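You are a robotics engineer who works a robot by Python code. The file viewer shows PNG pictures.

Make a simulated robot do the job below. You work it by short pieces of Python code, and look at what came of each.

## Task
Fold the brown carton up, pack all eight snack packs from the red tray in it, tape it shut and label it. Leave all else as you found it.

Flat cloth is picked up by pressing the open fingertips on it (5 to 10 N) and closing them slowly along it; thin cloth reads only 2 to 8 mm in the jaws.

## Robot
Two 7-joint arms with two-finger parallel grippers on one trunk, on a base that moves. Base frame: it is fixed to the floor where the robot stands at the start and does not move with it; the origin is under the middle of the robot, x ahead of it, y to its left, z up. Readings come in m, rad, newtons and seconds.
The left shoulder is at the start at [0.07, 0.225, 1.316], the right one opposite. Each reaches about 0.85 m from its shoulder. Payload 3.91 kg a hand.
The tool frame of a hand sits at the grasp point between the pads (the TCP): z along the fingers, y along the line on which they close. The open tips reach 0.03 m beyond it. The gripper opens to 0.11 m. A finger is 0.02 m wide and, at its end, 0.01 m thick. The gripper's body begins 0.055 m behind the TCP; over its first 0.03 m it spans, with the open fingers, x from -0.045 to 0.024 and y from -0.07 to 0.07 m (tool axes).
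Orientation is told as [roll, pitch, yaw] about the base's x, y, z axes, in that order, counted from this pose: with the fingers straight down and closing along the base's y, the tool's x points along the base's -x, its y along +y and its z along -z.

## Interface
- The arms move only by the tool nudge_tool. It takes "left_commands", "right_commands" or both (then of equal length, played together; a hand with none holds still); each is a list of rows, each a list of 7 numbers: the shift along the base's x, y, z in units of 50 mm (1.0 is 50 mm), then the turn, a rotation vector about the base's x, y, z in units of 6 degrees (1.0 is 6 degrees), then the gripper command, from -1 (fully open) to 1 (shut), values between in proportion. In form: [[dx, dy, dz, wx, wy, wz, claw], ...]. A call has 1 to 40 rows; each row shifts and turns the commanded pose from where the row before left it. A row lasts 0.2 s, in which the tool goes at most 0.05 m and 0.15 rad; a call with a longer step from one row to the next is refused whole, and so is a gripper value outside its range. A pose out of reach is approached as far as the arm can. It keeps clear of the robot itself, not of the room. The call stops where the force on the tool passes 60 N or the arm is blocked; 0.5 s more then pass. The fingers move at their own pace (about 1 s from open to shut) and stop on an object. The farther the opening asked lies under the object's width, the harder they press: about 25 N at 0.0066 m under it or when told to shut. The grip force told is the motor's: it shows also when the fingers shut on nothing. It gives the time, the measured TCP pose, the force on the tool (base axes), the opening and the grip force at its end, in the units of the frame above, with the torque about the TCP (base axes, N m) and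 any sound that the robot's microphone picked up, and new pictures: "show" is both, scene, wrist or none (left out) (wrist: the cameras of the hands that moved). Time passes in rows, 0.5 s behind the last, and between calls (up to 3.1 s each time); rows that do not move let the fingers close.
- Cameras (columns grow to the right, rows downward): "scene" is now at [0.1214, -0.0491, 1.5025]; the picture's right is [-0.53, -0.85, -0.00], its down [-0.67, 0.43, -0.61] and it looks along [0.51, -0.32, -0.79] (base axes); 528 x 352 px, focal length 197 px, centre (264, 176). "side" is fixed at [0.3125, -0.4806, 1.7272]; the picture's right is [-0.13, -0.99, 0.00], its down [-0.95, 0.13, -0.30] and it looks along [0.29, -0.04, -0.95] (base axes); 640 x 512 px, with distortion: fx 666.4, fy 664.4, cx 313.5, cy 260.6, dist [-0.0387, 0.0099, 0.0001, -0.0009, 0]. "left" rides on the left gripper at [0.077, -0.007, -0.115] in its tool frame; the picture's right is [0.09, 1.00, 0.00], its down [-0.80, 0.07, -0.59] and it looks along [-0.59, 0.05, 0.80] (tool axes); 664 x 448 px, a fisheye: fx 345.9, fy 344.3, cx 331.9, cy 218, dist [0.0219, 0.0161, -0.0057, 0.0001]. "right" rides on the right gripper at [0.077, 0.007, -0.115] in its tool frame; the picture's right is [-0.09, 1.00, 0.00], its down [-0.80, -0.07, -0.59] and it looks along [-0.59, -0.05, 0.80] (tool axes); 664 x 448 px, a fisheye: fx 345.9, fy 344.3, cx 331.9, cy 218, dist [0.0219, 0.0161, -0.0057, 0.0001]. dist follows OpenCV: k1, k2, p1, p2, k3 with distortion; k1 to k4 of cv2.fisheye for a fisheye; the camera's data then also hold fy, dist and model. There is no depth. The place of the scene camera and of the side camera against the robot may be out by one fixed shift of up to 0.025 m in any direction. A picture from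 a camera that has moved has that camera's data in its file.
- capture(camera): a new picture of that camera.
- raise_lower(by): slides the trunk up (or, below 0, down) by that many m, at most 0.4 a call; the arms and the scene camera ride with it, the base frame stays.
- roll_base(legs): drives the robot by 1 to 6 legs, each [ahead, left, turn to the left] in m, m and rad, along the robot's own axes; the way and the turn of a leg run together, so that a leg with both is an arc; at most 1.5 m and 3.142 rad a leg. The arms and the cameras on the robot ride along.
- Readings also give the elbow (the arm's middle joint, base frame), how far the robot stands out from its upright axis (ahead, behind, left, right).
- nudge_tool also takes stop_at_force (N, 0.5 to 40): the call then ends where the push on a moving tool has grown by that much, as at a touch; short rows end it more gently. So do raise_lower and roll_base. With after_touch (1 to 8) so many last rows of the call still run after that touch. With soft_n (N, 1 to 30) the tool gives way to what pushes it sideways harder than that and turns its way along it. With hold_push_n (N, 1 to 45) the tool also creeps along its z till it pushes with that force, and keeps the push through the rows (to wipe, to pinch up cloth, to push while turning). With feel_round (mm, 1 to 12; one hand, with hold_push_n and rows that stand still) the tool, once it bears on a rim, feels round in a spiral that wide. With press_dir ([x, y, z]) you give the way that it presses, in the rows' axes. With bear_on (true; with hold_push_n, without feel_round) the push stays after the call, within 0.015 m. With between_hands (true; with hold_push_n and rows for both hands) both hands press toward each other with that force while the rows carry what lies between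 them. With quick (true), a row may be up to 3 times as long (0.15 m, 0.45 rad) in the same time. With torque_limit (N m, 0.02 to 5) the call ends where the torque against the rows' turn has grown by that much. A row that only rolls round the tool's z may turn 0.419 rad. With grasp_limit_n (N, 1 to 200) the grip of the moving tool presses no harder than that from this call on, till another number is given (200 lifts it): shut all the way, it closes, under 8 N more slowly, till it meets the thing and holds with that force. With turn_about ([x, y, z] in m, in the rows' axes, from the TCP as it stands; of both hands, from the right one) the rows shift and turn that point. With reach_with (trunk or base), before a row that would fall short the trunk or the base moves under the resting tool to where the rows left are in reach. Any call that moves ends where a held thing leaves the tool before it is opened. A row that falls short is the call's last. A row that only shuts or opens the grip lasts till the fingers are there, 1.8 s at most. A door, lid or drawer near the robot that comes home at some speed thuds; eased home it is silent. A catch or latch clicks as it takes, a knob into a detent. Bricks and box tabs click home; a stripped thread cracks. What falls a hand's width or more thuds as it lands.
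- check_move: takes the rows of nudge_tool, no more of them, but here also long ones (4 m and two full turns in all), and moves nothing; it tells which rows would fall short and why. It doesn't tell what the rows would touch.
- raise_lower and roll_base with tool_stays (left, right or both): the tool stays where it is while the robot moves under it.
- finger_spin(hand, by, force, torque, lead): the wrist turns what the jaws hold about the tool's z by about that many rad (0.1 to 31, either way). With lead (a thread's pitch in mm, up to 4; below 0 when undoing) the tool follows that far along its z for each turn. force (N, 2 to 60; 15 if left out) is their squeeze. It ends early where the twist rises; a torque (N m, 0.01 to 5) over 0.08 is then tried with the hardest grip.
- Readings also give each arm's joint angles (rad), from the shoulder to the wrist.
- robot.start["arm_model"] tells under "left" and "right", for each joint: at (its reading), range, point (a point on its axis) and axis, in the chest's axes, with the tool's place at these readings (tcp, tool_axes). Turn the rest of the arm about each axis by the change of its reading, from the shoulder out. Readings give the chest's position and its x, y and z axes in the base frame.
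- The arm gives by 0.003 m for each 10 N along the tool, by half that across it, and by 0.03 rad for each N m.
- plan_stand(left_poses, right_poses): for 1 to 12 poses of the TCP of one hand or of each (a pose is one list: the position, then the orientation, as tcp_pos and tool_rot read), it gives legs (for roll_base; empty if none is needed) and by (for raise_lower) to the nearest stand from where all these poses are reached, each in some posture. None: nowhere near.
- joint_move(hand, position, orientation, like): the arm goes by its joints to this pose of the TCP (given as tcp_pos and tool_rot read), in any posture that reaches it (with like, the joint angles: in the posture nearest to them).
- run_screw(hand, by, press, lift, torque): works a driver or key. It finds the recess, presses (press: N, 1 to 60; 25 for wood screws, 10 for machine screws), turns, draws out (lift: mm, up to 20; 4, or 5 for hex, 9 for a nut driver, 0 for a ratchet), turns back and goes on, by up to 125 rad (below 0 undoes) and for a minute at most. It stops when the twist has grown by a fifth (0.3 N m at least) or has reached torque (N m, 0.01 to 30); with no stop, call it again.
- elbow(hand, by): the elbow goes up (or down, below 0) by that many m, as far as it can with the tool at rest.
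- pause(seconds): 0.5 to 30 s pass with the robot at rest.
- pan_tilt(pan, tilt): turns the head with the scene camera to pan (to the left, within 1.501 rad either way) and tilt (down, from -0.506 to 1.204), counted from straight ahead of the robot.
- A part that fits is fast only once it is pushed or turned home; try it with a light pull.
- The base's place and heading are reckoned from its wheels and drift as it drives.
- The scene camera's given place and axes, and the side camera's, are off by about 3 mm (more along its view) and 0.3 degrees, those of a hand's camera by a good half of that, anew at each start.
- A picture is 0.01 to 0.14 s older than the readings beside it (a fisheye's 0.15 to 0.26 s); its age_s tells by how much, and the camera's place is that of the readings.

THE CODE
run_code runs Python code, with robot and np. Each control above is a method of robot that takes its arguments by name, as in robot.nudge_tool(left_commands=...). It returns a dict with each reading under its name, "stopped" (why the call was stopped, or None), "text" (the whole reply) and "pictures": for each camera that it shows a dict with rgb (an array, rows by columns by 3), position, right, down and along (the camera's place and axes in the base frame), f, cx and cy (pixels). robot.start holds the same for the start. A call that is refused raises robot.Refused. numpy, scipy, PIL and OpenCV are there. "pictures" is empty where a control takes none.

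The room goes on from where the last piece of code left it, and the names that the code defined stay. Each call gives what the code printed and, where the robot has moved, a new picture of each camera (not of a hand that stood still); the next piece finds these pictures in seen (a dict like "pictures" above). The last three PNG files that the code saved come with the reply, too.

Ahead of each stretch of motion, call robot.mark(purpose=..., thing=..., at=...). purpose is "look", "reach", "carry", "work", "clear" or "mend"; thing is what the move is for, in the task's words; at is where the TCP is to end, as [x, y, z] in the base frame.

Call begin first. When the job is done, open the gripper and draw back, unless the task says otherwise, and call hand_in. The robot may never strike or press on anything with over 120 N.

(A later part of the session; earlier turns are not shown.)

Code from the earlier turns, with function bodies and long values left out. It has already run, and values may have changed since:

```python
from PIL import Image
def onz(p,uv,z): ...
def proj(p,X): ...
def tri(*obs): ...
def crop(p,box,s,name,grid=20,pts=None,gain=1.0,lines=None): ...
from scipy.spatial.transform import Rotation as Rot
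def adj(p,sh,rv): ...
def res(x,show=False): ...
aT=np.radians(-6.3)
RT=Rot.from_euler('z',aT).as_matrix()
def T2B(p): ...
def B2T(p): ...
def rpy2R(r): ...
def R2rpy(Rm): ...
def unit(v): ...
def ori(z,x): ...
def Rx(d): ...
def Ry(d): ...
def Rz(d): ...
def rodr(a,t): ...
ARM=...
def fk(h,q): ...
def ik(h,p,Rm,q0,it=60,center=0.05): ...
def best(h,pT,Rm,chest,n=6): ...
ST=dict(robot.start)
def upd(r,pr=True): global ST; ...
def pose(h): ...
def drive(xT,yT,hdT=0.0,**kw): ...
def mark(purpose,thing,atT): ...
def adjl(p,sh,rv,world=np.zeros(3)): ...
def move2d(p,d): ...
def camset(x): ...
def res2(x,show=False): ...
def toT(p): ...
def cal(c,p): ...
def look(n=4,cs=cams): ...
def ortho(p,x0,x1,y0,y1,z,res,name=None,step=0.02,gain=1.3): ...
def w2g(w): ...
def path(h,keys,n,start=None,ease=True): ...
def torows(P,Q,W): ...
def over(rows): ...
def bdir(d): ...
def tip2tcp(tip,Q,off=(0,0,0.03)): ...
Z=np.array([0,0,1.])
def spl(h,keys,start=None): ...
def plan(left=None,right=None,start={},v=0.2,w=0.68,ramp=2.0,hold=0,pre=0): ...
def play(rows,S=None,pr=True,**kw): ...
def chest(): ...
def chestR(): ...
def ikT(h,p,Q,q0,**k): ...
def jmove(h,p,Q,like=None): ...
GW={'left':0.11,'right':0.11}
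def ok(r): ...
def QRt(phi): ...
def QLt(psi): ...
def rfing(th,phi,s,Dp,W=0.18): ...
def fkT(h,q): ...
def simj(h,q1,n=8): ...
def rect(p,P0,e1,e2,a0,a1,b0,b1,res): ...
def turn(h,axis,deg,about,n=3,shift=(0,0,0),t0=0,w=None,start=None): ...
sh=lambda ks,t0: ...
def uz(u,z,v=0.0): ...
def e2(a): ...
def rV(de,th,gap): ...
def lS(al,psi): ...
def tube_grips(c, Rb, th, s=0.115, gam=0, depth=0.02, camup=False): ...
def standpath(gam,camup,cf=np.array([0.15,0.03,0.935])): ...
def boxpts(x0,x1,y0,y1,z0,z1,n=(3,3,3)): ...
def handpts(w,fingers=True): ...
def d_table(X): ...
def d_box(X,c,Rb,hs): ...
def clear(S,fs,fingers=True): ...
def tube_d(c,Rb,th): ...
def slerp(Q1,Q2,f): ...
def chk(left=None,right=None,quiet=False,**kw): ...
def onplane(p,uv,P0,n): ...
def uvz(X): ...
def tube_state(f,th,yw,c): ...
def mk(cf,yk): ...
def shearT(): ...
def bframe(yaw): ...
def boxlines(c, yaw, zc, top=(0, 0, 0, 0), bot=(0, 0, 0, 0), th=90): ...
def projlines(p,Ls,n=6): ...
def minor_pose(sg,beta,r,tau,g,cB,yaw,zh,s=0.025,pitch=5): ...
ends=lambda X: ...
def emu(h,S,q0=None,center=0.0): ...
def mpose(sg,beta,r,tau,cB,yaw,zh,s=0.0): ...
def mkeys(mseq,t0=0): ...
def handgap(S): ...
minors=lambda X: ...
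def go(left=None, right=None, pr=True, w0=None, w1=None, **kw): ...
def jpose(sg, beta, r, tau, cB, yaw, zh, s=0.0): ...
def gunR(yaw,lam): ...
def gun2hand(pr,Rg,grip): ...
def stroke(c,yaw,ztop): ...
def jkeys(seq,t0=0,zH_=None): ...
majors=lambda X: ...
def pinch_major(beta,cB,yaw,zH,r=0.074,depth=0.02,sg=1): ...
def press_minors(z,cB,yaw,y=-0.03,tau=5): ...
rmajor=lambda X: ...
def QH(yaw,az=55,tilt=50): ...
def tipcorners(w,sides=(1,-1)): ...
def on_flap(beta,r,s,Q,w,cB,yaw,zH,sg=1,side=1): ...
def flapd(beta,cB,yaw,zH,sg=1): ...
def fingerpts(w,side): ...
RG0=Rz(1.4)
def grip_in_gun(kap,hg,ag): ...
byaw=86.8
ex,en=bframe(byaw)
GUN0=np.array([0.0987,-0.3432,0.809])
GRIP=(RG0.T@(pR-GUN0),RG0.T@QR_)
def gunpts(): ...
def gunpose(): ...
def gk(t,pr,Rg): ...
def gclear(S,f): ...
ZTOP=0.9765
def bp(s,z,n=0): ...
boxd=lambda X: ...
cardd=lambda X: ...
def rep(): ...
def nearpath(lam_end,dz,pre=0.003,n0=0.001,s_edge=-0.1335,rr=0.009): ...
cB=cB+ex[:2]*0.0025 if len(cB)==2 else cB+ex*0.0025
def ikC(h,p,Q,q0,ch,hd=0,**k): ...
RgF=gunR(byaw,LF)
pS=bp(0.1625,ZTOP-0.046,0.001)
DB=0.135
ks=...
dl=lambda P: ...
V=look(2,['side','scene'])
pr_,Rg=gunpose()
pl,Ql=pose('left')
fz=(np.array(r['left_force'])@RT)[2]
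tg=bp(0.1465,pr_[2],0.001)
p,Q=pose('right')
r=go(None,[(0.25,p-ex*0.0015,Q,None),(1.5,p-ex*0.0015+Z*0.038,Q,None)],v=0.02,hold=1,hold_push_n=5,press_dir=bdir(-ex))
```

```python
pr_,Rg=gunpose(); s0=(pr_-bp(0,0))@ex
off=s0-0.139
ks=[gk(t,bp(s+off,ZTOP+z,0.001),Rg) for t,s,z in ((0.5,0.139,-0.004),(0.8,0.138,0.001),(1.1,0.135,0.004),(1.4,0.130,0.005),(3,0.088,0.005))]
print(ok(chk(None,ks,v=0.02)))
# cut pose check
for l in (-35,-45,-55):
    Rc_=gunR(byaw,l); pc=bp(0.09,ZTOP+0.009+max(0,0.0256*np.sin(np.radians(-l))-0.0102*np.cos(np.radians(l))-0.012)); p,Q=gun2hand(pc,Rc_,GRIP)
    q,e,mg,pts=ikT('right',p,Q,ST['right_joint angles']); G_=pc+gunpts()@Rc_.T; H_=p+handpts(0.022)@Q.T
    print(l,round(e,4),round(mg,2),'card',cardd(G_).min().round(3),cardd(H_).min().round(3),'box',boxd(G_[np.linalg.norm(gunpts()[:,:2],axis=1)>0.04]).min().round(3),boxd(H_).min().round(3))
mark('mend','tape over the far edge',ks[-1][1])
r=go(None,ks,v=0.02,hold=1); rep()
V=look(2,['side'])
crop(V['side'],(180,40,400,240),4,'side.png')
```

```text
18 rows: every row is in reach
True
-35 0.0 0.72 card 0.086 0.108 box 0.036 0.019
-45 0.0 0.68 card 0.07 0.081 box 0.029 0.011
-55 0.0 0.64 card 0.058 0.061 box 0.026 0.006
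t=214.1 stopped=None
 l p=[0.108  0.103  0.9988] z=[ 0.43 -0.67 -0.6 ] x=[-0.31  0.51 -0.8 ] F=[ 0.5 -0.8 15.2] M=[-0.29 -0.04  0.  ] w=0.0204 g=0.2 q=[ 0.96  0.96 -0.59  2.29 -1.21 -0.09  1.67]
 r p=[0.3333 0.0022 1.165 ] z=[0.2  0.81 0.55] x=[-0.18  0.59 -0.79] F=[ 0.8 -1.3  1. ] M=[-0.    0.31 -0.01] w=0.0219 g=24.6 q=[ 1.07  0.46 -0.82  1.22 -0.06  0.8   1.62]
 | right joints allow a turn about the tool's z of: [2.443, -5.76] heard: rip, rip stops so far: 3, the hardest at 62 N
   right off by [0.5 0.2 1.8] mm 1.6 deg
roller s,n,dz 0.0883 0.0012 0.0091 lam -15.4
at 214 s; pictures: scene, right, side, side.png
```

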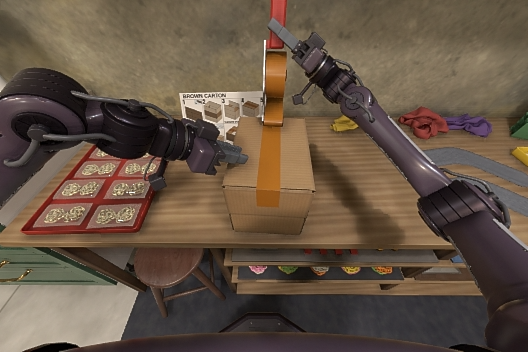

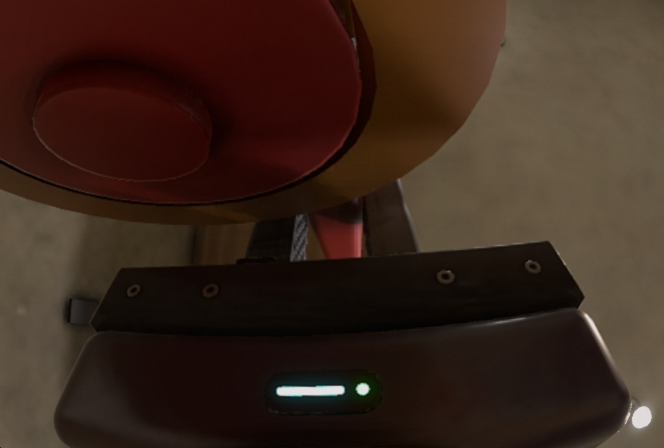

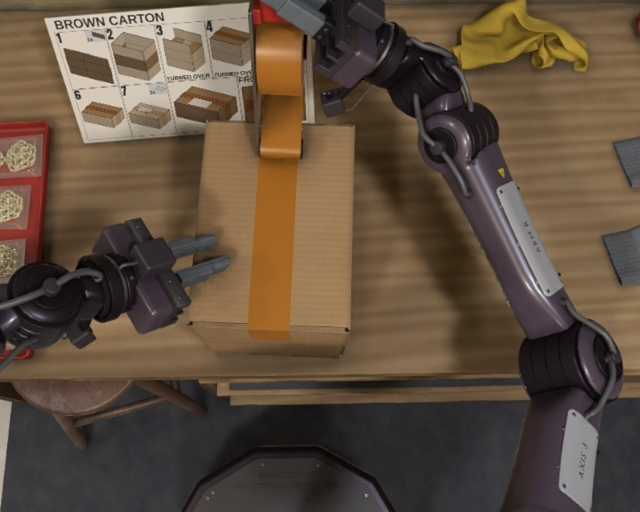

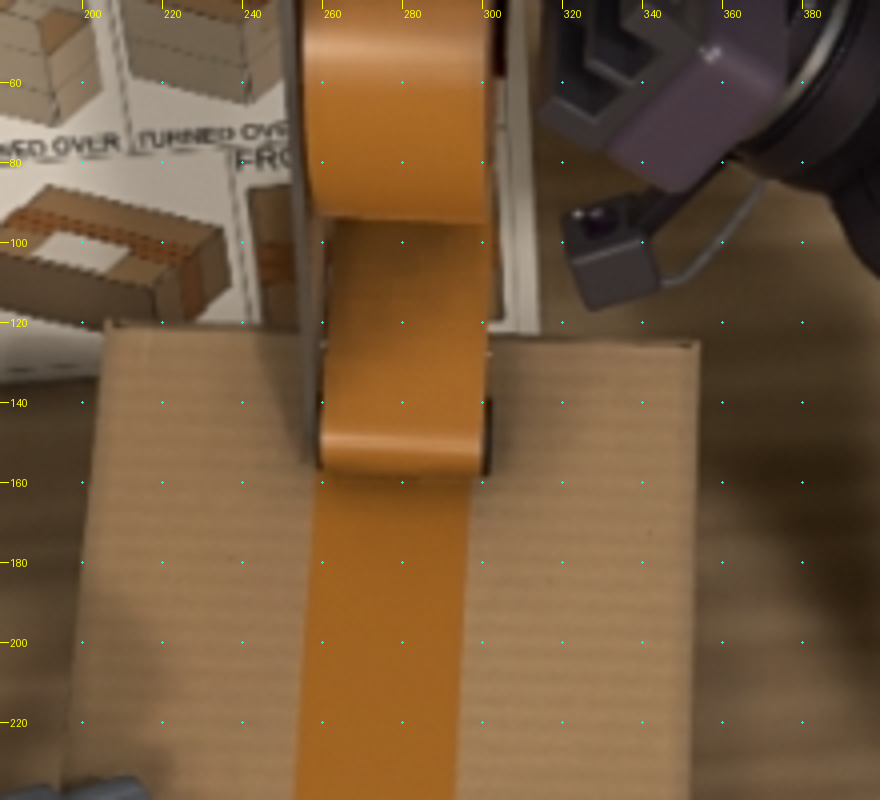

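```python
pr_,Rg=gunpose()
def cutkeys(pr_,lams,back=0.001):
    ks=[]
    for i,l in enumerate(lams):
        b=max(0,0.0256*np.sin(np.radians(-l))-0.0102*np.cos(np.radians(l))-0.012)
        ks.append(gk(i+1,pr_+Z*(b+back),gunR(byaw,l)))
    return ks
ks=cutkeys(pr_,(-27,-38))
mark('work','cut the tape',ks[-1][1])
r=go(None,ks,v=0.08,w=0.35); rep()
if 'snap' not in r['text']:
    ks=cutkeys(pr_,(-44,-50))
    rows,S=plan(None,ks,v=0.08,w=0.3); clear(S,{'carton':boxd})
    r=go(None,ks,v=0.08,w=0.3); rep()
```

```text
t=216.0 stopped=None
 l p=[0.1081 0.103  0.9988] z=[ 0.43 -0.67 -0.6 ] x=[-0.31  0.52 -0.8 ] F=[ 0.9 -0.1 15.3] M=[-0.27 -0.11  0.01] w=0.0204 g=0.1 q=[ 0.96  0.96 -0.59  2.29 -1.21 -0.09  1.67]
 r p=[ 0.3937 -0.004   1.1186] z=[0.4  0.8  0.45] x=[-0.47  0.6  -0.65] F=[ 0.6  0.7 -0.2] M=[-0.01  0.33  0.01] w=0.0219 g=25.4 q=[ 1.08  0.39 -0.78  1.06 -0.19  0.67  1.81]
 | right joints allow a turn about the tool's z of: [2.443, -6.109] heard: rip stops so far: 3, the hardest at 62 N
   right off by [-1.8 -2.6 -1.2] mm 0.1 deg
roller s,n,dz 0.0867 -0.0019 0.0087 lam -38.0
right carton min 0.008 at row 5 of 5 last 0.008
t=217.5 stopped=None
 l p=[0.108  0.103  0.9988] z=[ 0.43 -0.67 -0.6 ] x=[-0.31  0.52 -0.8 ] F=[ 0.4  0.  15.4] M=[-0.26 -0.07 -0.02] w=0.0204 g=0.1 q=[ 0.96  0.96 -0.59  2.29 -1.21 -0.09  1.67]
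 r p=[ 0.4224 -0.0006  1.0888] z=[0.48 0.79 0.37] x=[-0.59  0.61 -0.53] F=[-1.  -0.4 -0.6] M=[0.03 0.42 0.11] w=0.0219 g=25.2 q=[ 1.09  0.34 -0.77  0.96 -0.26  0.61  1.9 ]
 | right joints allow a turn about the tool's z of: [2.618, -6.283] heard: rip, snap stops so far: 3, the hardest at 62 N
   right off by [2.4 2.2 1.3] mm 0.7 deg
roller s,n,dz 0.0918 0.0032 0.0105 lam -49.3
at 217 s; pictures: scene, right, side
```

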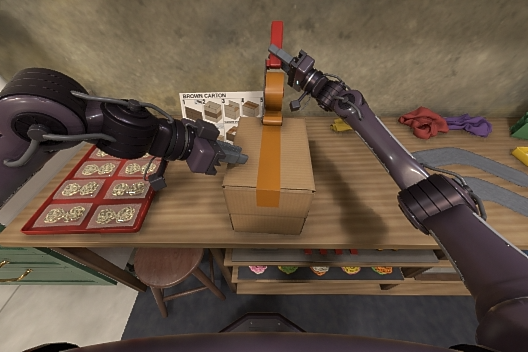

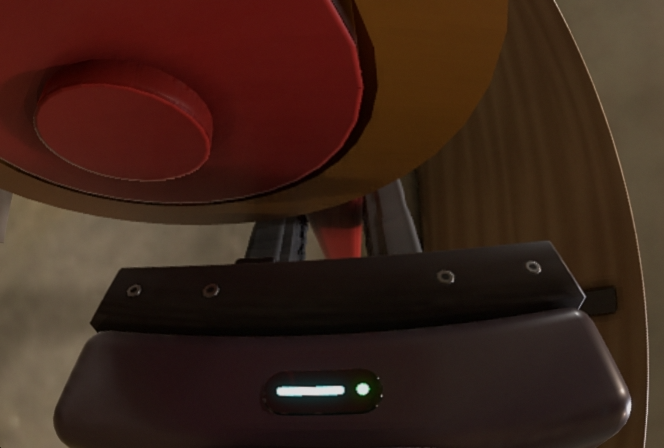

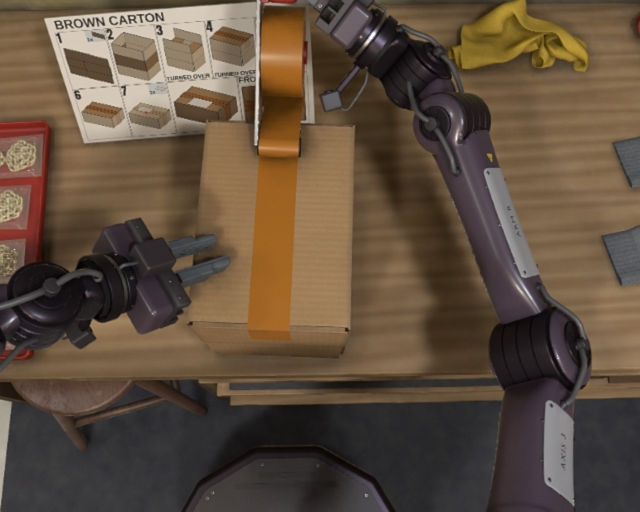

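```python
V=look(8,['side','scene'])
crop(V['scene'],(10,130,190,245),6,'scene.png',grid=20)
crop(V['side'],(0,110,90,300),6,'side.png',grid=20)
crop(V['side'],(40,0,320,145),4,'card.png',grid=0)
print(ARM['left']['rg'].round(2),ARM['right']['rg'].round(2))
```

```text
[[-1.15  2.97]
 [-0.4   2.57]
 [-2.57  2.57]
 [ 0.03  2.51]
 [-1.47  1.47]
 [-2.01  2.01]
 [-3.    3.  ]] [[-1.15  2.97]
 [-0.4   2.57]
 [-2.57  2.57]
 [ 0.03  2.51]
 [-1.47  1.47]
 [-2.01  2.01]
 [-3.    3.  ]]
at 217 s; pictures: scene.png, side.png, card.png
```

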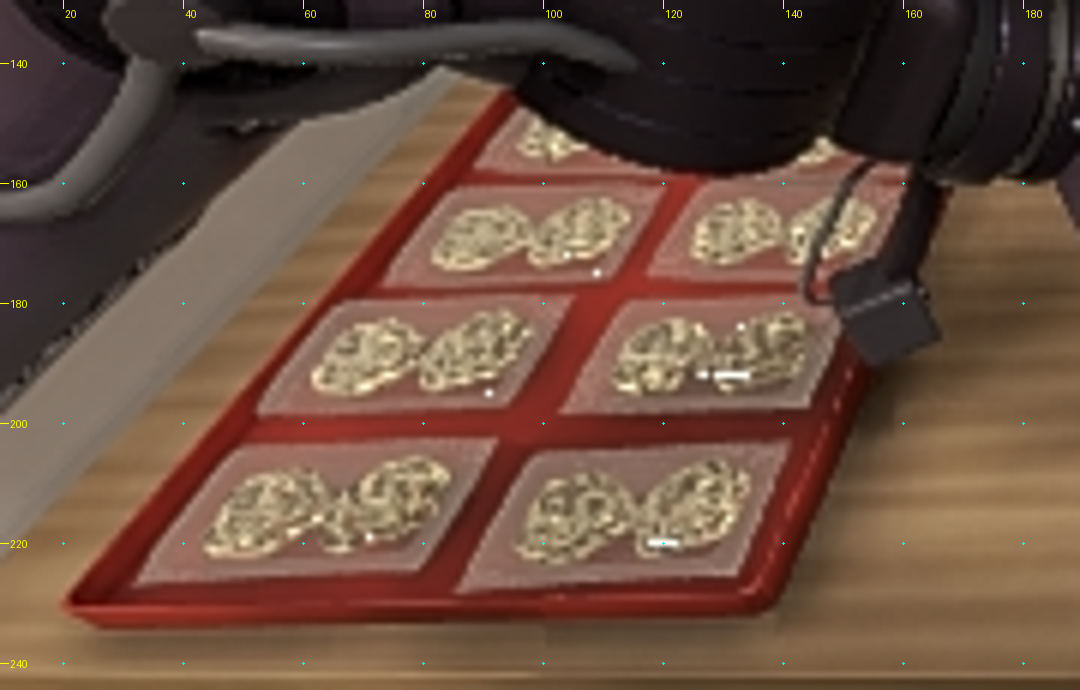

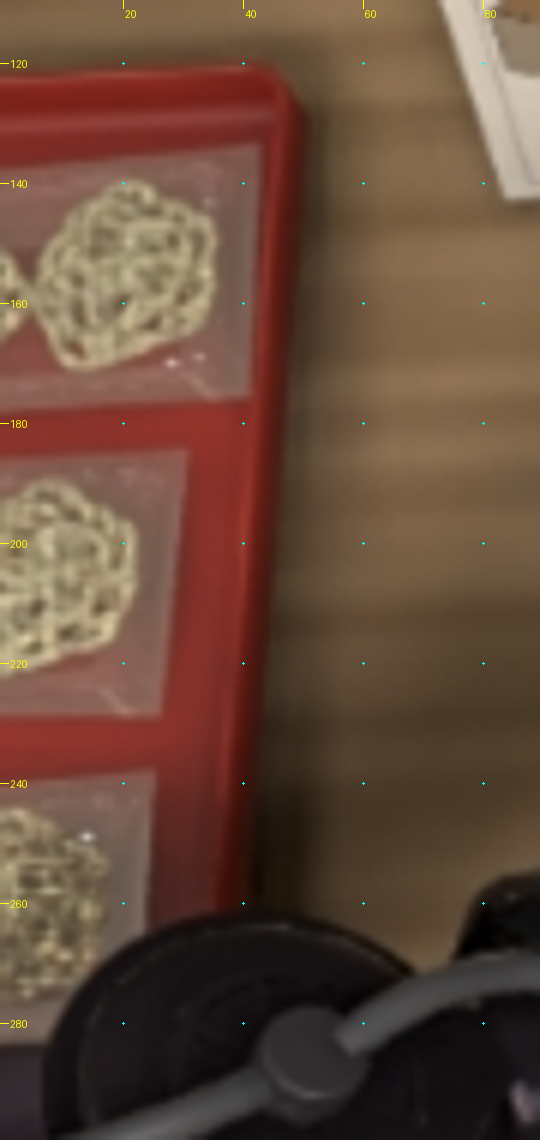

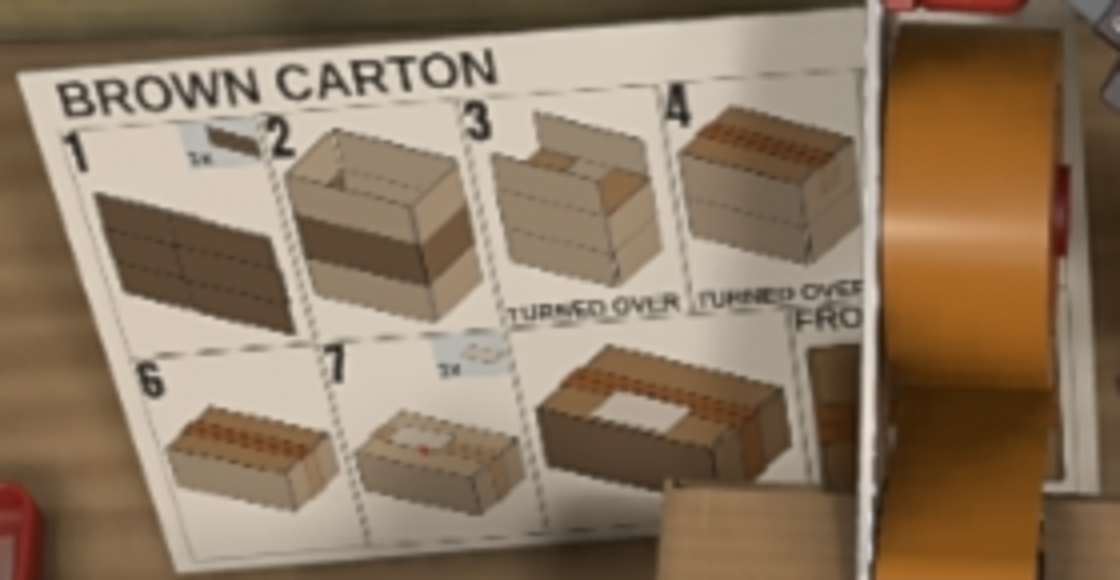

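```python
HW=0.0935
def flip_pose(h,ax,yaw,phi,tau,gap=0.0,w=0.11):
    # ax: point on the roll axis (middle between the two contact lines); phi roll about en; tau tilt in carton frame (+: hand back toward closed face)
    ex_,en_=bframe(yaw); sg=1 if h=='left' else -1; Rc=rodr(en_,np.radians(phi)); zc=Rc@Z; t=np.radians(tau)
    z=-sg*en_*np.cos(t)-zc*np.sin(t); x=-zc*np.cos(t)+sg*en_*np.sin(t); Q=np.c_[x,np.cross(z,x),z]
    e=-0.008 if tau>=0 else 0.008          # tip edge that touches (tool x)
    C=ax+sg*en_*(HW+gap)-zc*e
    return C-Q@np.array([e,0,0.03]),Q
def flip_path(sgn,t0,t1,ax0,ax1,yaw0,yaw1,n=12):
    out=[]
    for i in range(n+1):
        f=i/n; phi=180*f; 
        # height of the lowest carton corner under the axis
        c=np.array([[sx*0.1335,zz] for sx in(-1,1) for zz in(0.065,-0.1315)]); a=np.radians(phi)
        low=-(c[:,1]*np.cos(a)-c[:,0]*np.sin(a)).min()
        out.append((f,sgn*phi,t0+(t1-t0)*f,low))
    return out
for o in flip_path(1,10,-30,0,0,0,0): print(np.round(o,3))
zs={0:0.9115,15:0.965,30:0.987,45:0.993,60:0.99,75:0.98,90:0.972,105:0.963,120:0.953,135:0.943,150:0.925,165:0.895,180:0.86}
for chz in (1.1,1.2,1.28):
 for sgn in (1,-1):
  for h in ('left','right'):
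    ch=np.array([-0.338,0.032,chz]); res=None
    for q7 in (-2.5,-1.5,0,1.5,2.5):
        q=np.array([0.9,0.8,-1.0,1.6,0,1.0,q7]); mm=9; Ee=0; qs=[]
        for phi,z in zs.items():
            p,Q=flip_pose(h,np.array([0.161,0.017+0.03*phi/180,z]),byaw+(90-byaw)*phi/180,sgn*phi,10-40*phi/180)
            q,e,mg,pts=ikC(h,p,Q,q,ch,it=60 if phi==0 else 20); mm=min(mm,mg); Ee=max(Ee,e); qs.append((q,pts[3],pts[4]))
        if res is None or (Ee>0.002,-mm)<res[0]: res=((Ee>0.002,-mm),Ee,qs)
    print(chz,sgn,h,round(-res[0][1],2),round(res[1],4),res[2][0][0].round(2),res[2][-1][0].round(2),res[2][0][1].round(2),res[2][-1][1].round(2))
```

```text
[ 0.     0.    10.     0.132]
[ 0.083 15.     6.667  0.162]
[ 0.167 30.     3.333  0.181]
[ 0.25  45.     0.     0.187]
[ 0.333 60.    -3.333  0.181]
[ 0.417 75.    -6.667  0.163]
[  0.5    90.    -10.      0.134]
[  0.583 105.    -13.333   0.146]
[  0.667 120.    -16.667   0.148]
[  0.75 135.   -20.     0.14]
[  0.833 150.    -23.333   0.123]
[  0.917 165.    -26.667   0.097]
[  1.    180.    -30.      0.065]
1.1 1 left 0.0 0.2958 [ 1.28  0.55 -1.92  0.74  1.47  1.53 -3.  ] [ 1.41  1.11 -1.59  1.73 -0.7   0.71 -2.28] [-0.01  0.4   1.01] [-0.12  0.52  1.07]
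1.1 1 right 0.0 0.3272 [ 1.33  0.68 -2.06  0.85  1.47  1.42 -3.  ] [ 1.38  1.06 -1.56  1.75 -0.67  0.65 -2.23] [-0.03 -0.37  1.03] [-0.1  -0.44  1.07]
1.1 -1 left 0.7 0.0 [ 1.1   1.05 -1.27  1.65 -0.57  0.92  0.88] [ 1.43  1.11 -1.62  1.74 -0.68  0.72 -2.27] [-0.11  0.51  1.03] [-0.11  0.52  1.07]
1.1 -1 right 0.67 0.0 [ 0.74  1.12 -0.85  1.75 -0.7   0.82  0.83] [ 1.4   1.06 -1.59  1.75 -0.66  0.66 -2.23] [-0.16 -0.46  1.  ] [-0.1  -0.44  1.07]
1.2 1 left 0.0 0.3582 [ 1.1   0.37 -2.17  0.43  1.47  1.24 -3.  ] [ 1.29  1.01 -1.74  1.58 -0.52  0.71 -2.39] [-0.02  0.35  1.06] [-0.1   0.5   1.15]
1.2 1 right 0.0 0.3663 [ 1.02  0.47 -1.96  0.48  1.47  1.41 -3.  ] [ 1.27  0.97 -1.72  1.6  -0.5   0.65 -2.35] [-0.03 -0.31  1.05] [-0.09 -0.43  1.14]
1.2 -1 left 0.61 0.0 [ 0.98  0.93 -1.34  1.46 -0.58  0.95  0.67] [ 1.29  1.01 -1.74  1.58 -0.52  0.71 -2.39] [-0.1   0.49  1.09] [-0.1   0.5   1.15]
1.2 -1 right 0.65 0.0 [ 0.85  1.07 -1.26  1.59 -0.45  0.9   0.74] [ 1.27  0.97 -1.71  1.6  -0.5   0.65 -2.35] [-0.14 -0.45  1.1 ] [-0.09 -0.43  1.14]
1.28 1 left 0.0 0.3211 [ 0.92  0.35 -1.35  0.5   1.47  2.01 -3.  ] [ 1.21  0.88 -1.88  1.4  -0.33  0.75 -2.41] [-0.03  0.34  1.1 ] [-0.07  0.48  1.2 ]
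1.28 1 right 0.0 0.3298 [ 0.87  0.43 -1.27  0.54  1.47  2.01 -3.  ] [ 1.19  0.84 -1.86  1.41 -0.32  0.7  -2.39] [-0.05 -0.3   1.1 ] [-0.07 -0.4   1.19]
1.28 -1 left 0.58 0.0 [ 0.92  0.8  -1.43  1.23 -0.55  1.03  0.52] [ 1.21  0.88 -1.87  1.4  -0.34  0.75 -2.42] [-0.08  0.46  1.14] [-0.08  0.48  1.2 ]
1.28 -1 right 0.61 0.0 [ 0.8   0.94 -1.34  1.37 -0.44  0.96  0.59] [ 1.19  0.84 -1.84  1.41 -0.33  0.7  -2.4 ] [-0.12 -0.42  1.15] [-0.07 -0.4   1.19]
at 217 s; pictures: none, as the robot has not moved
```

```python
pr_,Rg=gunpose()
def slerpR(A,B,f): return Rot.from_rotvec(Rot.from_matrix(B@A.T).as_rotvec()*f).as_matrix()@A
pH,QHm=gun2hand(np.array(GUN0),RG0,GRIP); print(pH,QHm[:,2])
p,Q=pose('right')
kr=[(0.6,p+np.array([-0.008,-0.004,0.035]),Q,None),
    (1.6,np.array([0.375,-0.14,1.10]),slerpR(Q,QHm,0.35),None),
    (2.7,np.array([0.31,-0.33,0.98]),slerpR(Q,QHm,0.85),None),
    (3.4,pH+Z*0.06,QHm,None),(4.0,pH+Z*0.012,QHm,None)]
AX0=np.array([cB[0],cB[1],0.9115])
pF,QF=flip_pose('left',AX0,byaw,0,10,gap=0.02)
pl,Ql=pose('left')
kl=[(0.5,pl+np.array([0,0.008,0.022]),Ql,0.02),(1.4,np.array([0.135,0.175,1.0]),slerpR(Ql,QF,0.45),0.06),(2.3,pF+np.array([0,0.018,0.02]),slerpR(Ql,QF,0.92),0.105),(2.9,pF,QF,0.11),(4.0,None,None,None)]
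rows,S=plan(kl,kr,v=0.2)
print(gclear(S['right'],boxd)); print(gclear(S['right'],cardd)); print(gclear(S['right'],d_table))
clear(S,{'carton':boxd,'card':cardd,'table':d_table})
for h in S:
    o=emu(h,S[h]); print(h,min(m for q,e,m,pts in o).round(2),max(e for q,e,m,pts in o).round(4),o[-1][0].round(2),o[-1][3][3:5].round(2))
chk(kl,kr,v=0.2)
```

```text
[ 0.2949 -0.3721  0.8152] [ 0.576   0.0125 -0.8173]
[-0.002  0.017  0.032  0.029  0.02   0.023  0.048  0.073  0.099  0.127  0.154  0.184  0.212  0.232  0.246  0.256  0.257  0.257]
[0.062 0.074 0.092 0.102 0.117 0.143 0.174 0.19  0.201 0.211 0.228 0.252 0.278 0.298 0.315 0.326 0.325 0.324]
[0.174 0.194 0.208 0.203 0.199 0.197 0.194 0.19  0.183 0.176 0.168 0.158 0.145 0.124 0.1   0.07  0.032 0.012]
left carton min -0.004 at row 0 of 17 last 0.020
left card min 0.164 at row 14 of 17 last 0.164
left table min 0.058 at row 14 of 17 last 0.058
right carton min 0.010 at row 0 of 17 last 0.218
right card min 0.071 at row 0 of 17 last 0.303
right table min 0.017 at row 17 of 17 last 0.017
left 0.21 0.0 [ 0.82  0.91 -0.76  1.55 -1.08  0.83  0.59] [[-0.12  0.49  0.97]
 [ 0.15  0.39  1.  ]]
right 0.3 0.0 [ 1.2   1.17 -1.23  1.48 -0.94 -0.27  1.71] [[-0.13 -0.46  1.05]
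 [ 0.15 -0.4   1.04]]
17 rows: every row is in reach
at 217 s; pictures: scene, side
```

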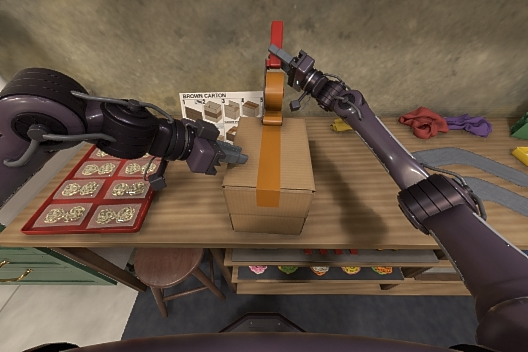

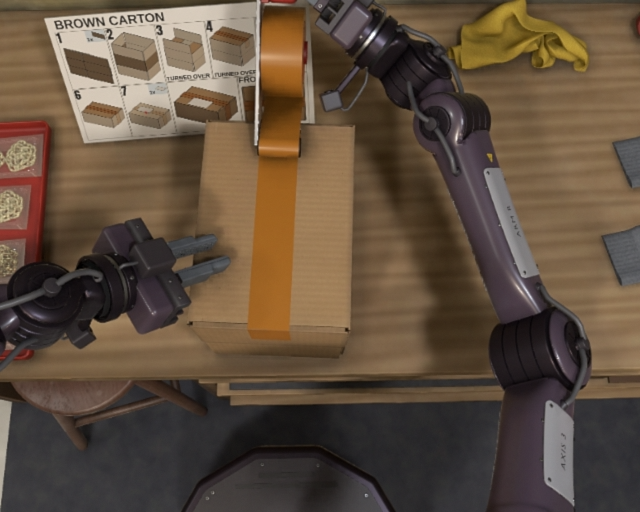

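```python
kl=[(t,None if p_ is None else p_+Z*0.006,Q_,w_) for t,p_,Q_,w_ in kl]
mark('carry','tape gun back to its place',pH)
r=go(kl,kr,v=0.2)
p,Q=pose('right')
if not r['stopped']:
    r=go(None,[(0.3,np.r_[pH[:2],p[2]-0.004],QHm,None),(1,pH-Z*0.004,QHm,None)],v=0.02,stop_at_force=4)
print(gunpose())
V=look(3,['side','scene'])
Image.fromarray(V['side']['rgb']).resize((1280,1024),Image.BICUBIC).save('side.png')
```

```text
t=221.5 stopped=None
 l p=[0.168  0.1617 0.9174] z=[-0.06 -0.98 -0.2 ] x=[ 0.01  0.2  -0.98] F=[ 0.2 -0.4 -0.3] M=[ 0.   -0.01  0.03] w=0.1089 g=0.0 q=[ 0.86  0.92 -0.81  1.54 -1.08  0.84  0.59]
 r p=[ 0.2936 -0.3757  0.8249] z=[ 0.59  0.01 -0.81] x=[-0.81 -0.01 -0.59] F=[-0.1  0.7 -4.3] M=[ 0.11 -0.32 -0.01] w=0.0219 g=25.3 q=[ 1.18  1.18 -1.23  1.48 -0.89 -0.27  1.7 ]
 | left joints allow a turn about the tool's z of: [4.538, -2.443] right joints allow a turn about the tool's z of: [1.396, -4.887] stops so far: 3, the hardest at 62 N
   left off by [-1.1  0.8 -5.4] mm 1.4 deg
   right off by [-1.3 -3.6 -2.3] mm 1.3 deg
t=223.2 stopped=stopped in row 5 (right hand): the force on the tool changed by as much as was asked; the commanded pose now lies on the row's line, as far along as the tool got
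 l p=[0.168  0.1618 0.9175] z=[-0.06 -0.98 -0.2 ] x=[ 0.01  0.2  -0.98] F=[-0.1  0.7 -0.4] M=[-0.04  0.01  0.04] w=0.1089 g=0.0 q=[ 0.86  0.92 -0.81  1.54 -1.08  0.84  0.59]
 r p=[ 0.2967 -0.3704  0.8157] z=[ 0.56  0.01 -0.83] x=[-0.83 -0.03 -0.56] F=[ 0.8  0.1 -2.1] M=[ 0.1  -0.3   0.01] w=0.0219 g=24.9 q=[ 1.18  1.14 -1.23  1.44 -0.93 -0.28  1.69]
 | right joints allow a turn about the tool's z of: [1.396, -4.887] stops so far: 3, the hardest at 62 N stopped in row 5 (right hand): the force on the tool changed by as much as was asked; the commanded pose now lies on the row's line, as far along as the tool got
(array([ 0.1004, -0.342 ,  0.8125]), array([[ 0.9995, -0.0267,  0.0159],
       [ 0.0267,  0.9996,  0.0029],
       [-0.016 , -0.0025,  0.9999]]))
at 223 s; pictures: scene, right, left, side, side.png
```

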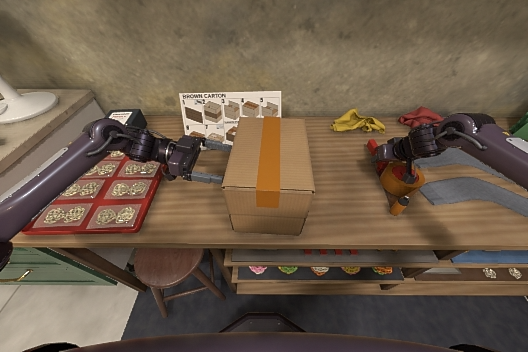

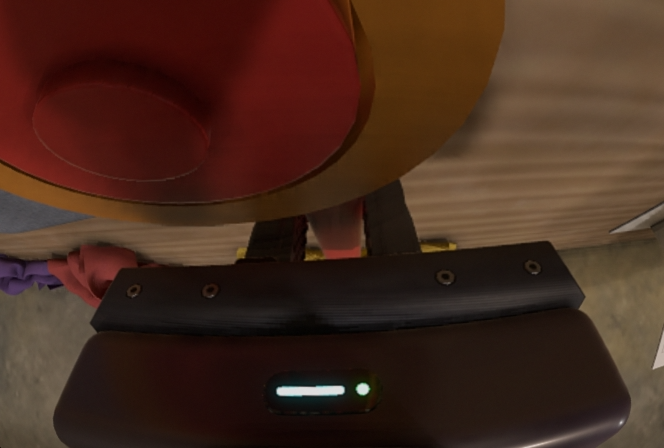

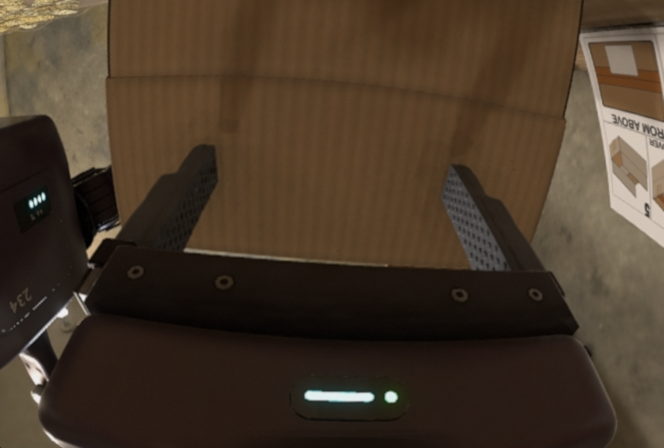

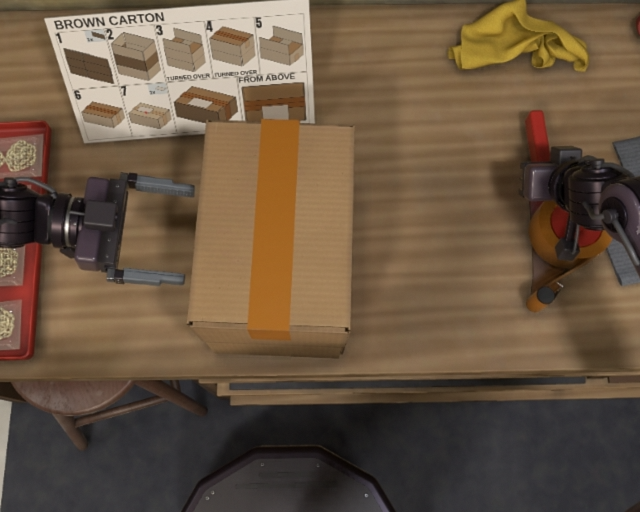

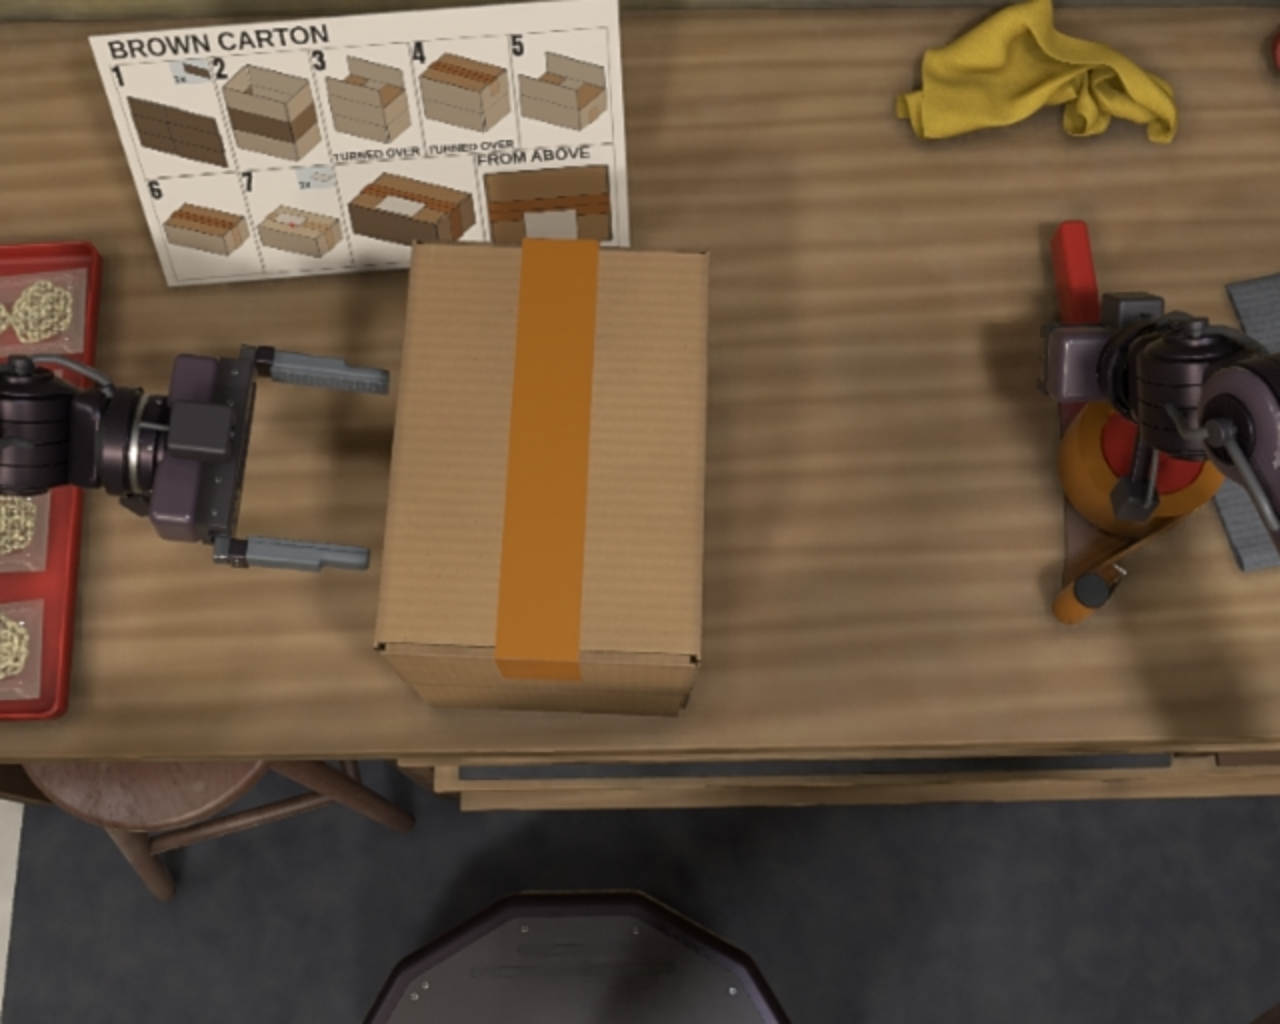

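```python
GUN1,RG1=gunpose(); PG1,QG1=pose('right')
byaw=87.3; ex,en=bframe(byaw); cB=cB+en*0.0013
AX0=np.array([cB[0],cB[1],0.9115])
pFr,QFr=flip_pose('right',AX0,byaw,0,10,gap=0.006)
pFl,QFl=flip_pose('left',AX0,byaw,0,10,gap=0.006)
p,Q=pose('right')
kr=[(0.8,p-Q[:,2]*0.05+Z*0.01,Q,0.045),(1.5,np.array([0.235,-0.335,0.915]),slerpR(Q,QFr,0.2),0.06),(2.6,np.array([0.175,-0.225,0.935]),slerpR(Q,QFr,0.75),0.095),(3.3,pFr-en*0.04+Z*0.005,QFr,0.11),(4.0,pFr,QFr,0.11)]
kl=[(3.0,None,None,None),(4.0,pFl,QFl,0.11)]
GW['right']=0.045
rows,S=plan(kl,kr,v=0.2)
GP=GUN1+gunpts()@RG1.T
gund=lambda P:np.linalg.norm(P[:,None]-GP[None],axis=2).min(1)
clear(S,{'carton':boxd,'table':d_table,'gun':gund})
print([round(gund(p_+handpts(w_)@q_.T).min(),3) for p_,q_,w_ in zip(*S['right'])])
o=emu('right',S['right']); print(min(m for q,e,m,pts in o).round(2),max(e for q,e,m,pts in o).round(4),o[-1][0].round(2),o[-1][3][3:5].round(2))
c=chk(kl,kr,v=0.2)
if ok(c):
    mark('reach','carton side walls, to turn it over',pFr)
    r=go(kl,kr,v=0.2,w0={'right':0.045})
```

```text
left carton min 0.006 at row 16 of 16 last 0.006
left table min 0.058 at row 16 of 16 last 0.058
left gun min 0.457 at row 16 of 16 last 0.457
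right carton min 0.006 at row 16 of 16 last 0.006
right table min 0.005 at row 0 of 16 last 0.058
right gun min 0.008 at row 0 of 16 last 0.067
[np.float64(0.008), np.float64(0.013), np.float64(0.016), np.float64(0.027), np.float64(0.041), np.float64(0.049), np.float64(0.056), np.float64(0.066), np.float64(0.067), np.float64(0.058), np.float64(0.05), np.float64(0.042), np.float64(0.036), np.float64(0.029), np.float64(0.021), np.float64(0.048), np.float64(0.067)]
0.4 0.0 [ 1.05  1.23 -1.27  1.78 -0.41  0.89  0.99] [[-0.15 -0.47  1.04]
 [ 0.1  -0.34  0.99]]
16 rows: every row is in reach
t=227.5 stopped=None
 l p=[0.1665 0.1505 0.9174] z=[-0.05 -0.98 -0.18] x=[ 0.01  0.18 -0.98] F=[-0.6 -0.5  0.1] M=[0.03 0.02 0.02] w=0.1089 g=0.1 q=[ 0.82  0.91 -0.78  1.56 -1.04  0.82  0.62]
 r p=[ 0.1529 -0.1119  0.9137] z=[ 0.05  0.98 -0.17] x=[-0.   -0.17 -0.99] F=[-0.5 -0.7 -0.1] M=[-0.02 -0.02 -0.03] w=0.1096 g=0.1 q=[ 1.05  1.22 -1.29  1.77 -0.4   0.89  0.98]
 | left joints allow a turn about the tool's z of: [4.538, -2.443] right joints allow a turn about the tool's z of: [2.443, -4.189] stops so far: 3, the hardest at 62 N
   left off by [-0.7  2.2  0.6] mm 0.3 deg
   right off by [-2.   0.4 -3.1] mm 0.5 deg
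at 228 s; pictures: scene, right, left, side
```

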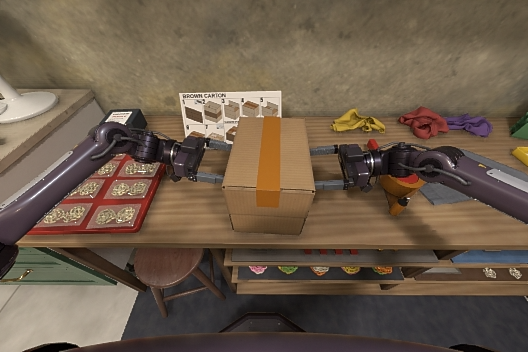

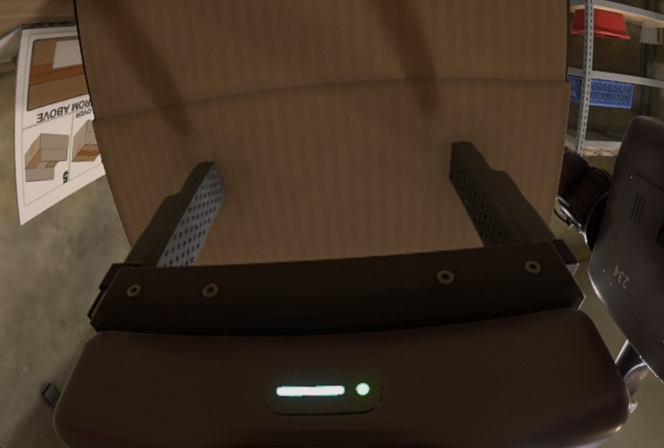

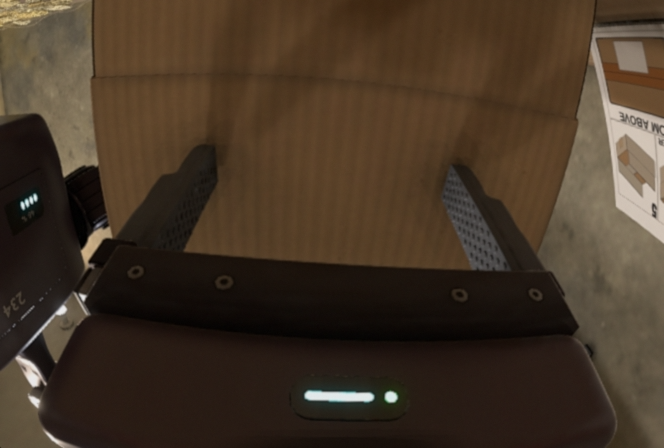

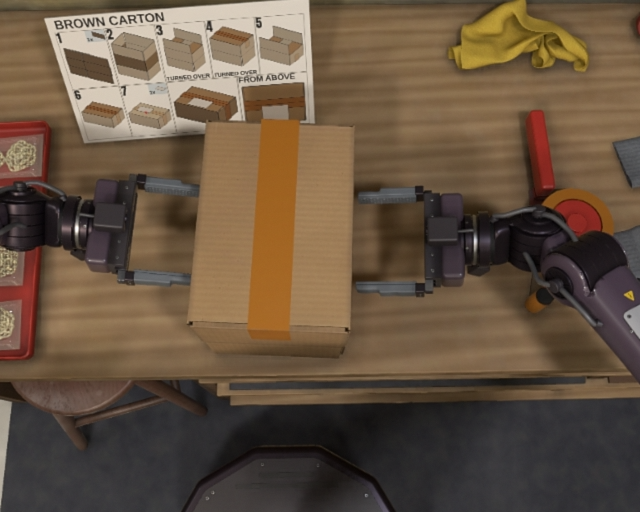

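```python
pFr,QFr=flip_pose('right',AX0,byaw,0,10,gap=0.002)
pFl,QFl=flip_pose('left',AX0,byaw,0,10,gap=0.002)
mark('work','hold the carton between both hands',pFr)
r=go([(1,pFl,QFl,None)],[(1,pFr,QFr,None)],v=0.02,hold=5,hold_push_n=10,between_hands=True)
def tipc(h,e=-0.008): p,Q=pose(h); return p+Q@np.array([e,0,0.03])
print(tipc('left'),tipc('right'),np.linalg.norm(tipc('left')-tipc('right')))
```

```text
t=229.2 stopped=None
 l p=[0.1686 0.1423 0.9175] z=[-0.04 -0.99 -0.16] x=[ 0.01  0.16 -0.99] F=[-0.6  9.3  0.9] M=[-0.11  0.01 -0.05] w=0.1089 g=0.4 q=[ 0.81  0.89 -0.78  1.57 -1.02  0.8   0.64]
 r p=[ 0.1572 -0.1073  0.9166] z=[ 0.05  0.98 -0.17] x=[-0.01 -0.17 -0.98] F=[-0.4 -8.8 -0.9] M=[-0.01 -0.16 -0.03] w=0.1096 g=0.4 q=[ 1.06  1.2  -1.29  1.76 -0.42  0.88  0.98]
 | left joints allow a turn about the tool's z of: [4.538, -2.443] right joints allow a turn about the tool's z of: [2.443, -4.189] stops so far: 3, the hardest at 62 N
   left off by [ 1.6 -2.   0.7] mm 0.6 deg
   right off by [ 2.1  1.  -0.2] mm 0.1 deg
[0.1673 0.1114 0.9205] [ 0.1586 -0.0764  0.9193] 0.1879796919231281
at 229 s; pictures: scene, right, left, side
```

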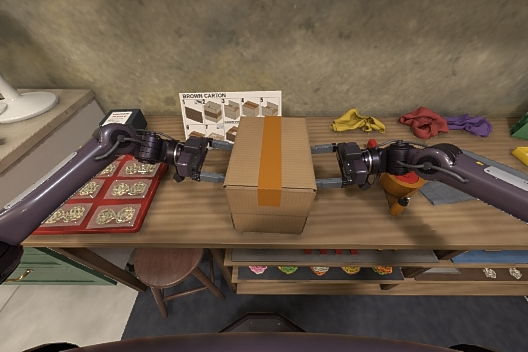

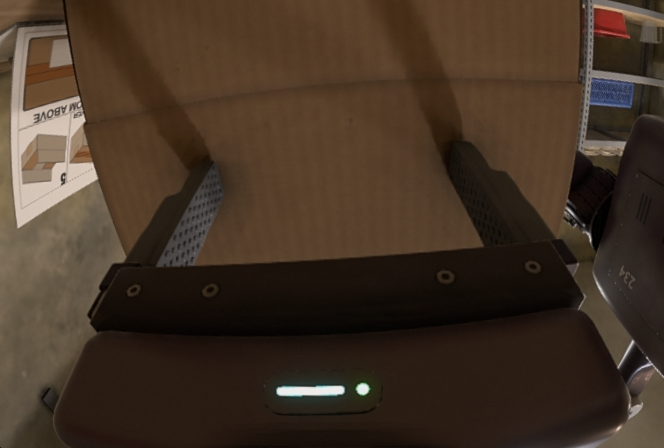

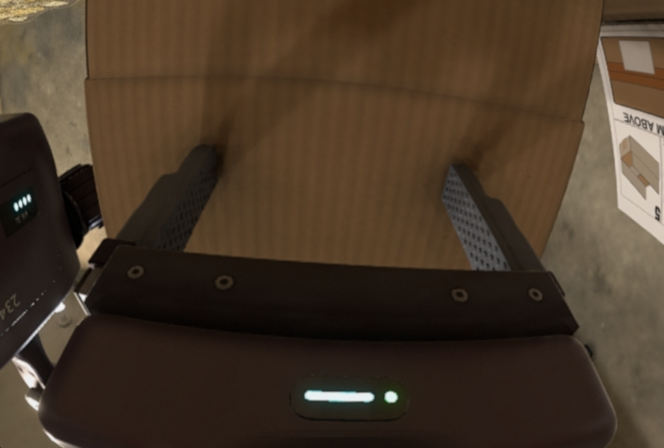

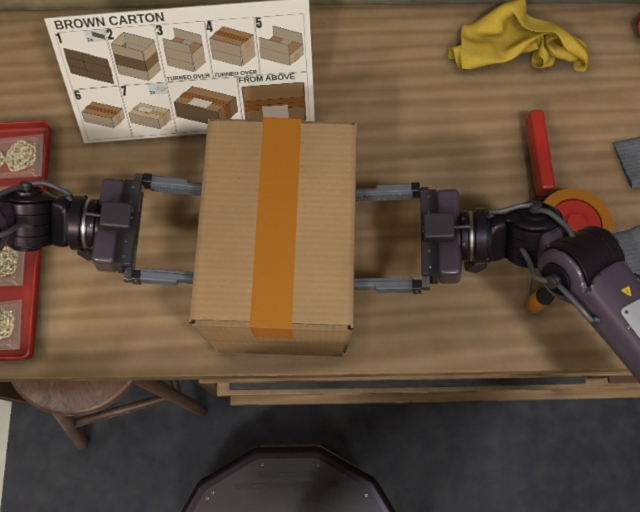

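```python
A0=(tipc('left')+tipc('right'))/2-Z*0.008; print(A0)
prof=[(0.35,0,0.928),(0.7,6,0.95),(1,15,0.968),(1.5,30,0.985),(2,45,0.99),(2.5,60,0.985),(3,75,0.972),(3.5,90,0.96),(4,105,0.954),(4.5,120,0.95),(5,135,0.943),(5.5,150,0.927),(6,165,0.903),(6.5,180,0.875)]
K={'left':[],'right':[]}; st={}
for h in K:
    st[h]=flip_pose(h,A0,byaw,0,10)
    for t,phi,z in prof:
        f=phi/180; ax=np.array([A0[0]+(0.150-A0[0])*f,A0[1]+(0.034-A0[1])*f,z])
        K[h].append((t,*flip_pose(h,ax,byaw+(90-byaw)*f,-phi,10-38*f),None))
rows,S=plan(K['left'],K['right'],start=st,v=0.12,w=0.55)
print(len(rows['left']))
clear(S,{'table':d_table,'gun':gund,'card':cardd})
for h in S:
    o=emu(h,S[h]); print(h,min(m for q,e,m,pts in o).round(2),max(e for q,e,m,pts in o).round(4),o[-1][0].round(2),o[-1][3][3:5].round(2))
c=chk(K['left'],K['right'],start=st,v=0.12,w=0.55)
if ok(c):
    mark('carry','carton, turned over',K['right'][-1][1])
    r=go(K['left'],K['right'],start=st,v=0.12,w=0.55,hold_push_n=11,between_hands=True)
    print(tipc('left',0.008),tipc('right',0.008))
```

```text
[0.1629 0.0175 0.9119]
32
left table min 0.058 at row 0 of 32 last 0.087
left gun min 0.451 at row 0 of 32 last 0.459
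left card min 0.141 at row 16 of 32 last 0.177
right table min 0.058 at row 0 of 32 last 0.087
right gun min 0.073 at row 0 of 32 last 0.119
right card min 0.191 at row 32 of 32 last 0.191
left 0.44 0.0 [ 1.52  1.13 -1.72  1.81 -0.58  0.72 -2.17] [[-0.12  0.52  1.08]
 [ 0.11  0.36  1.03]]
right 0.35 0.0 [ 1.9   1.1  -2.22  1.85 -0.26  0.76 -2.01] [[-0.11 -0.45  1.13]
 [ 0.1  -0.3   1.02]]
32 rows: every row is in reach
t=236.1 stopped=None
 l p=[0.1493 0.159  0.889 ] z=[ 0.   -0.88 -0.48] x=[ 0.   -0.48  0.88] F=[ 0.5  9.7 -1. ] M=[ 0.04 -0.01 -0.15] w=0.1092 g=0.4 q=[ 1.52  1.12 -1.72  1.79 -0.58  0.72 -2.18]
 r p=[ 0.1501 -0.0905  0.8907] z=[-0.    0.88 -0.47] x=[0.   0.47 0.88] F=[ -0.1 -10.7  -0.5] M=[-0.07  0.04  0.22] w=0.1097 g=0.6 q=[ 1.8   1.1  -2.11  1.82 -0.33  0.75 -2.05]
 | left joints allow a turn about the tool's z of: [0.873, -5.411] right joints allow a turn about the tool's z of: [5.236, -1.047] stops so far: 3, the hardest at 62 N
   left off by [-0.7  1.3 -1. ] mm 0.4 deg
   right off by [ 0.1 -0.7  0.7] mm 0.2 deg
[0.1494 0.1289 0.8818] [ 0.1501 -0.0602  0.8836]
at 236 s; pictures: scene, right, left, side
```

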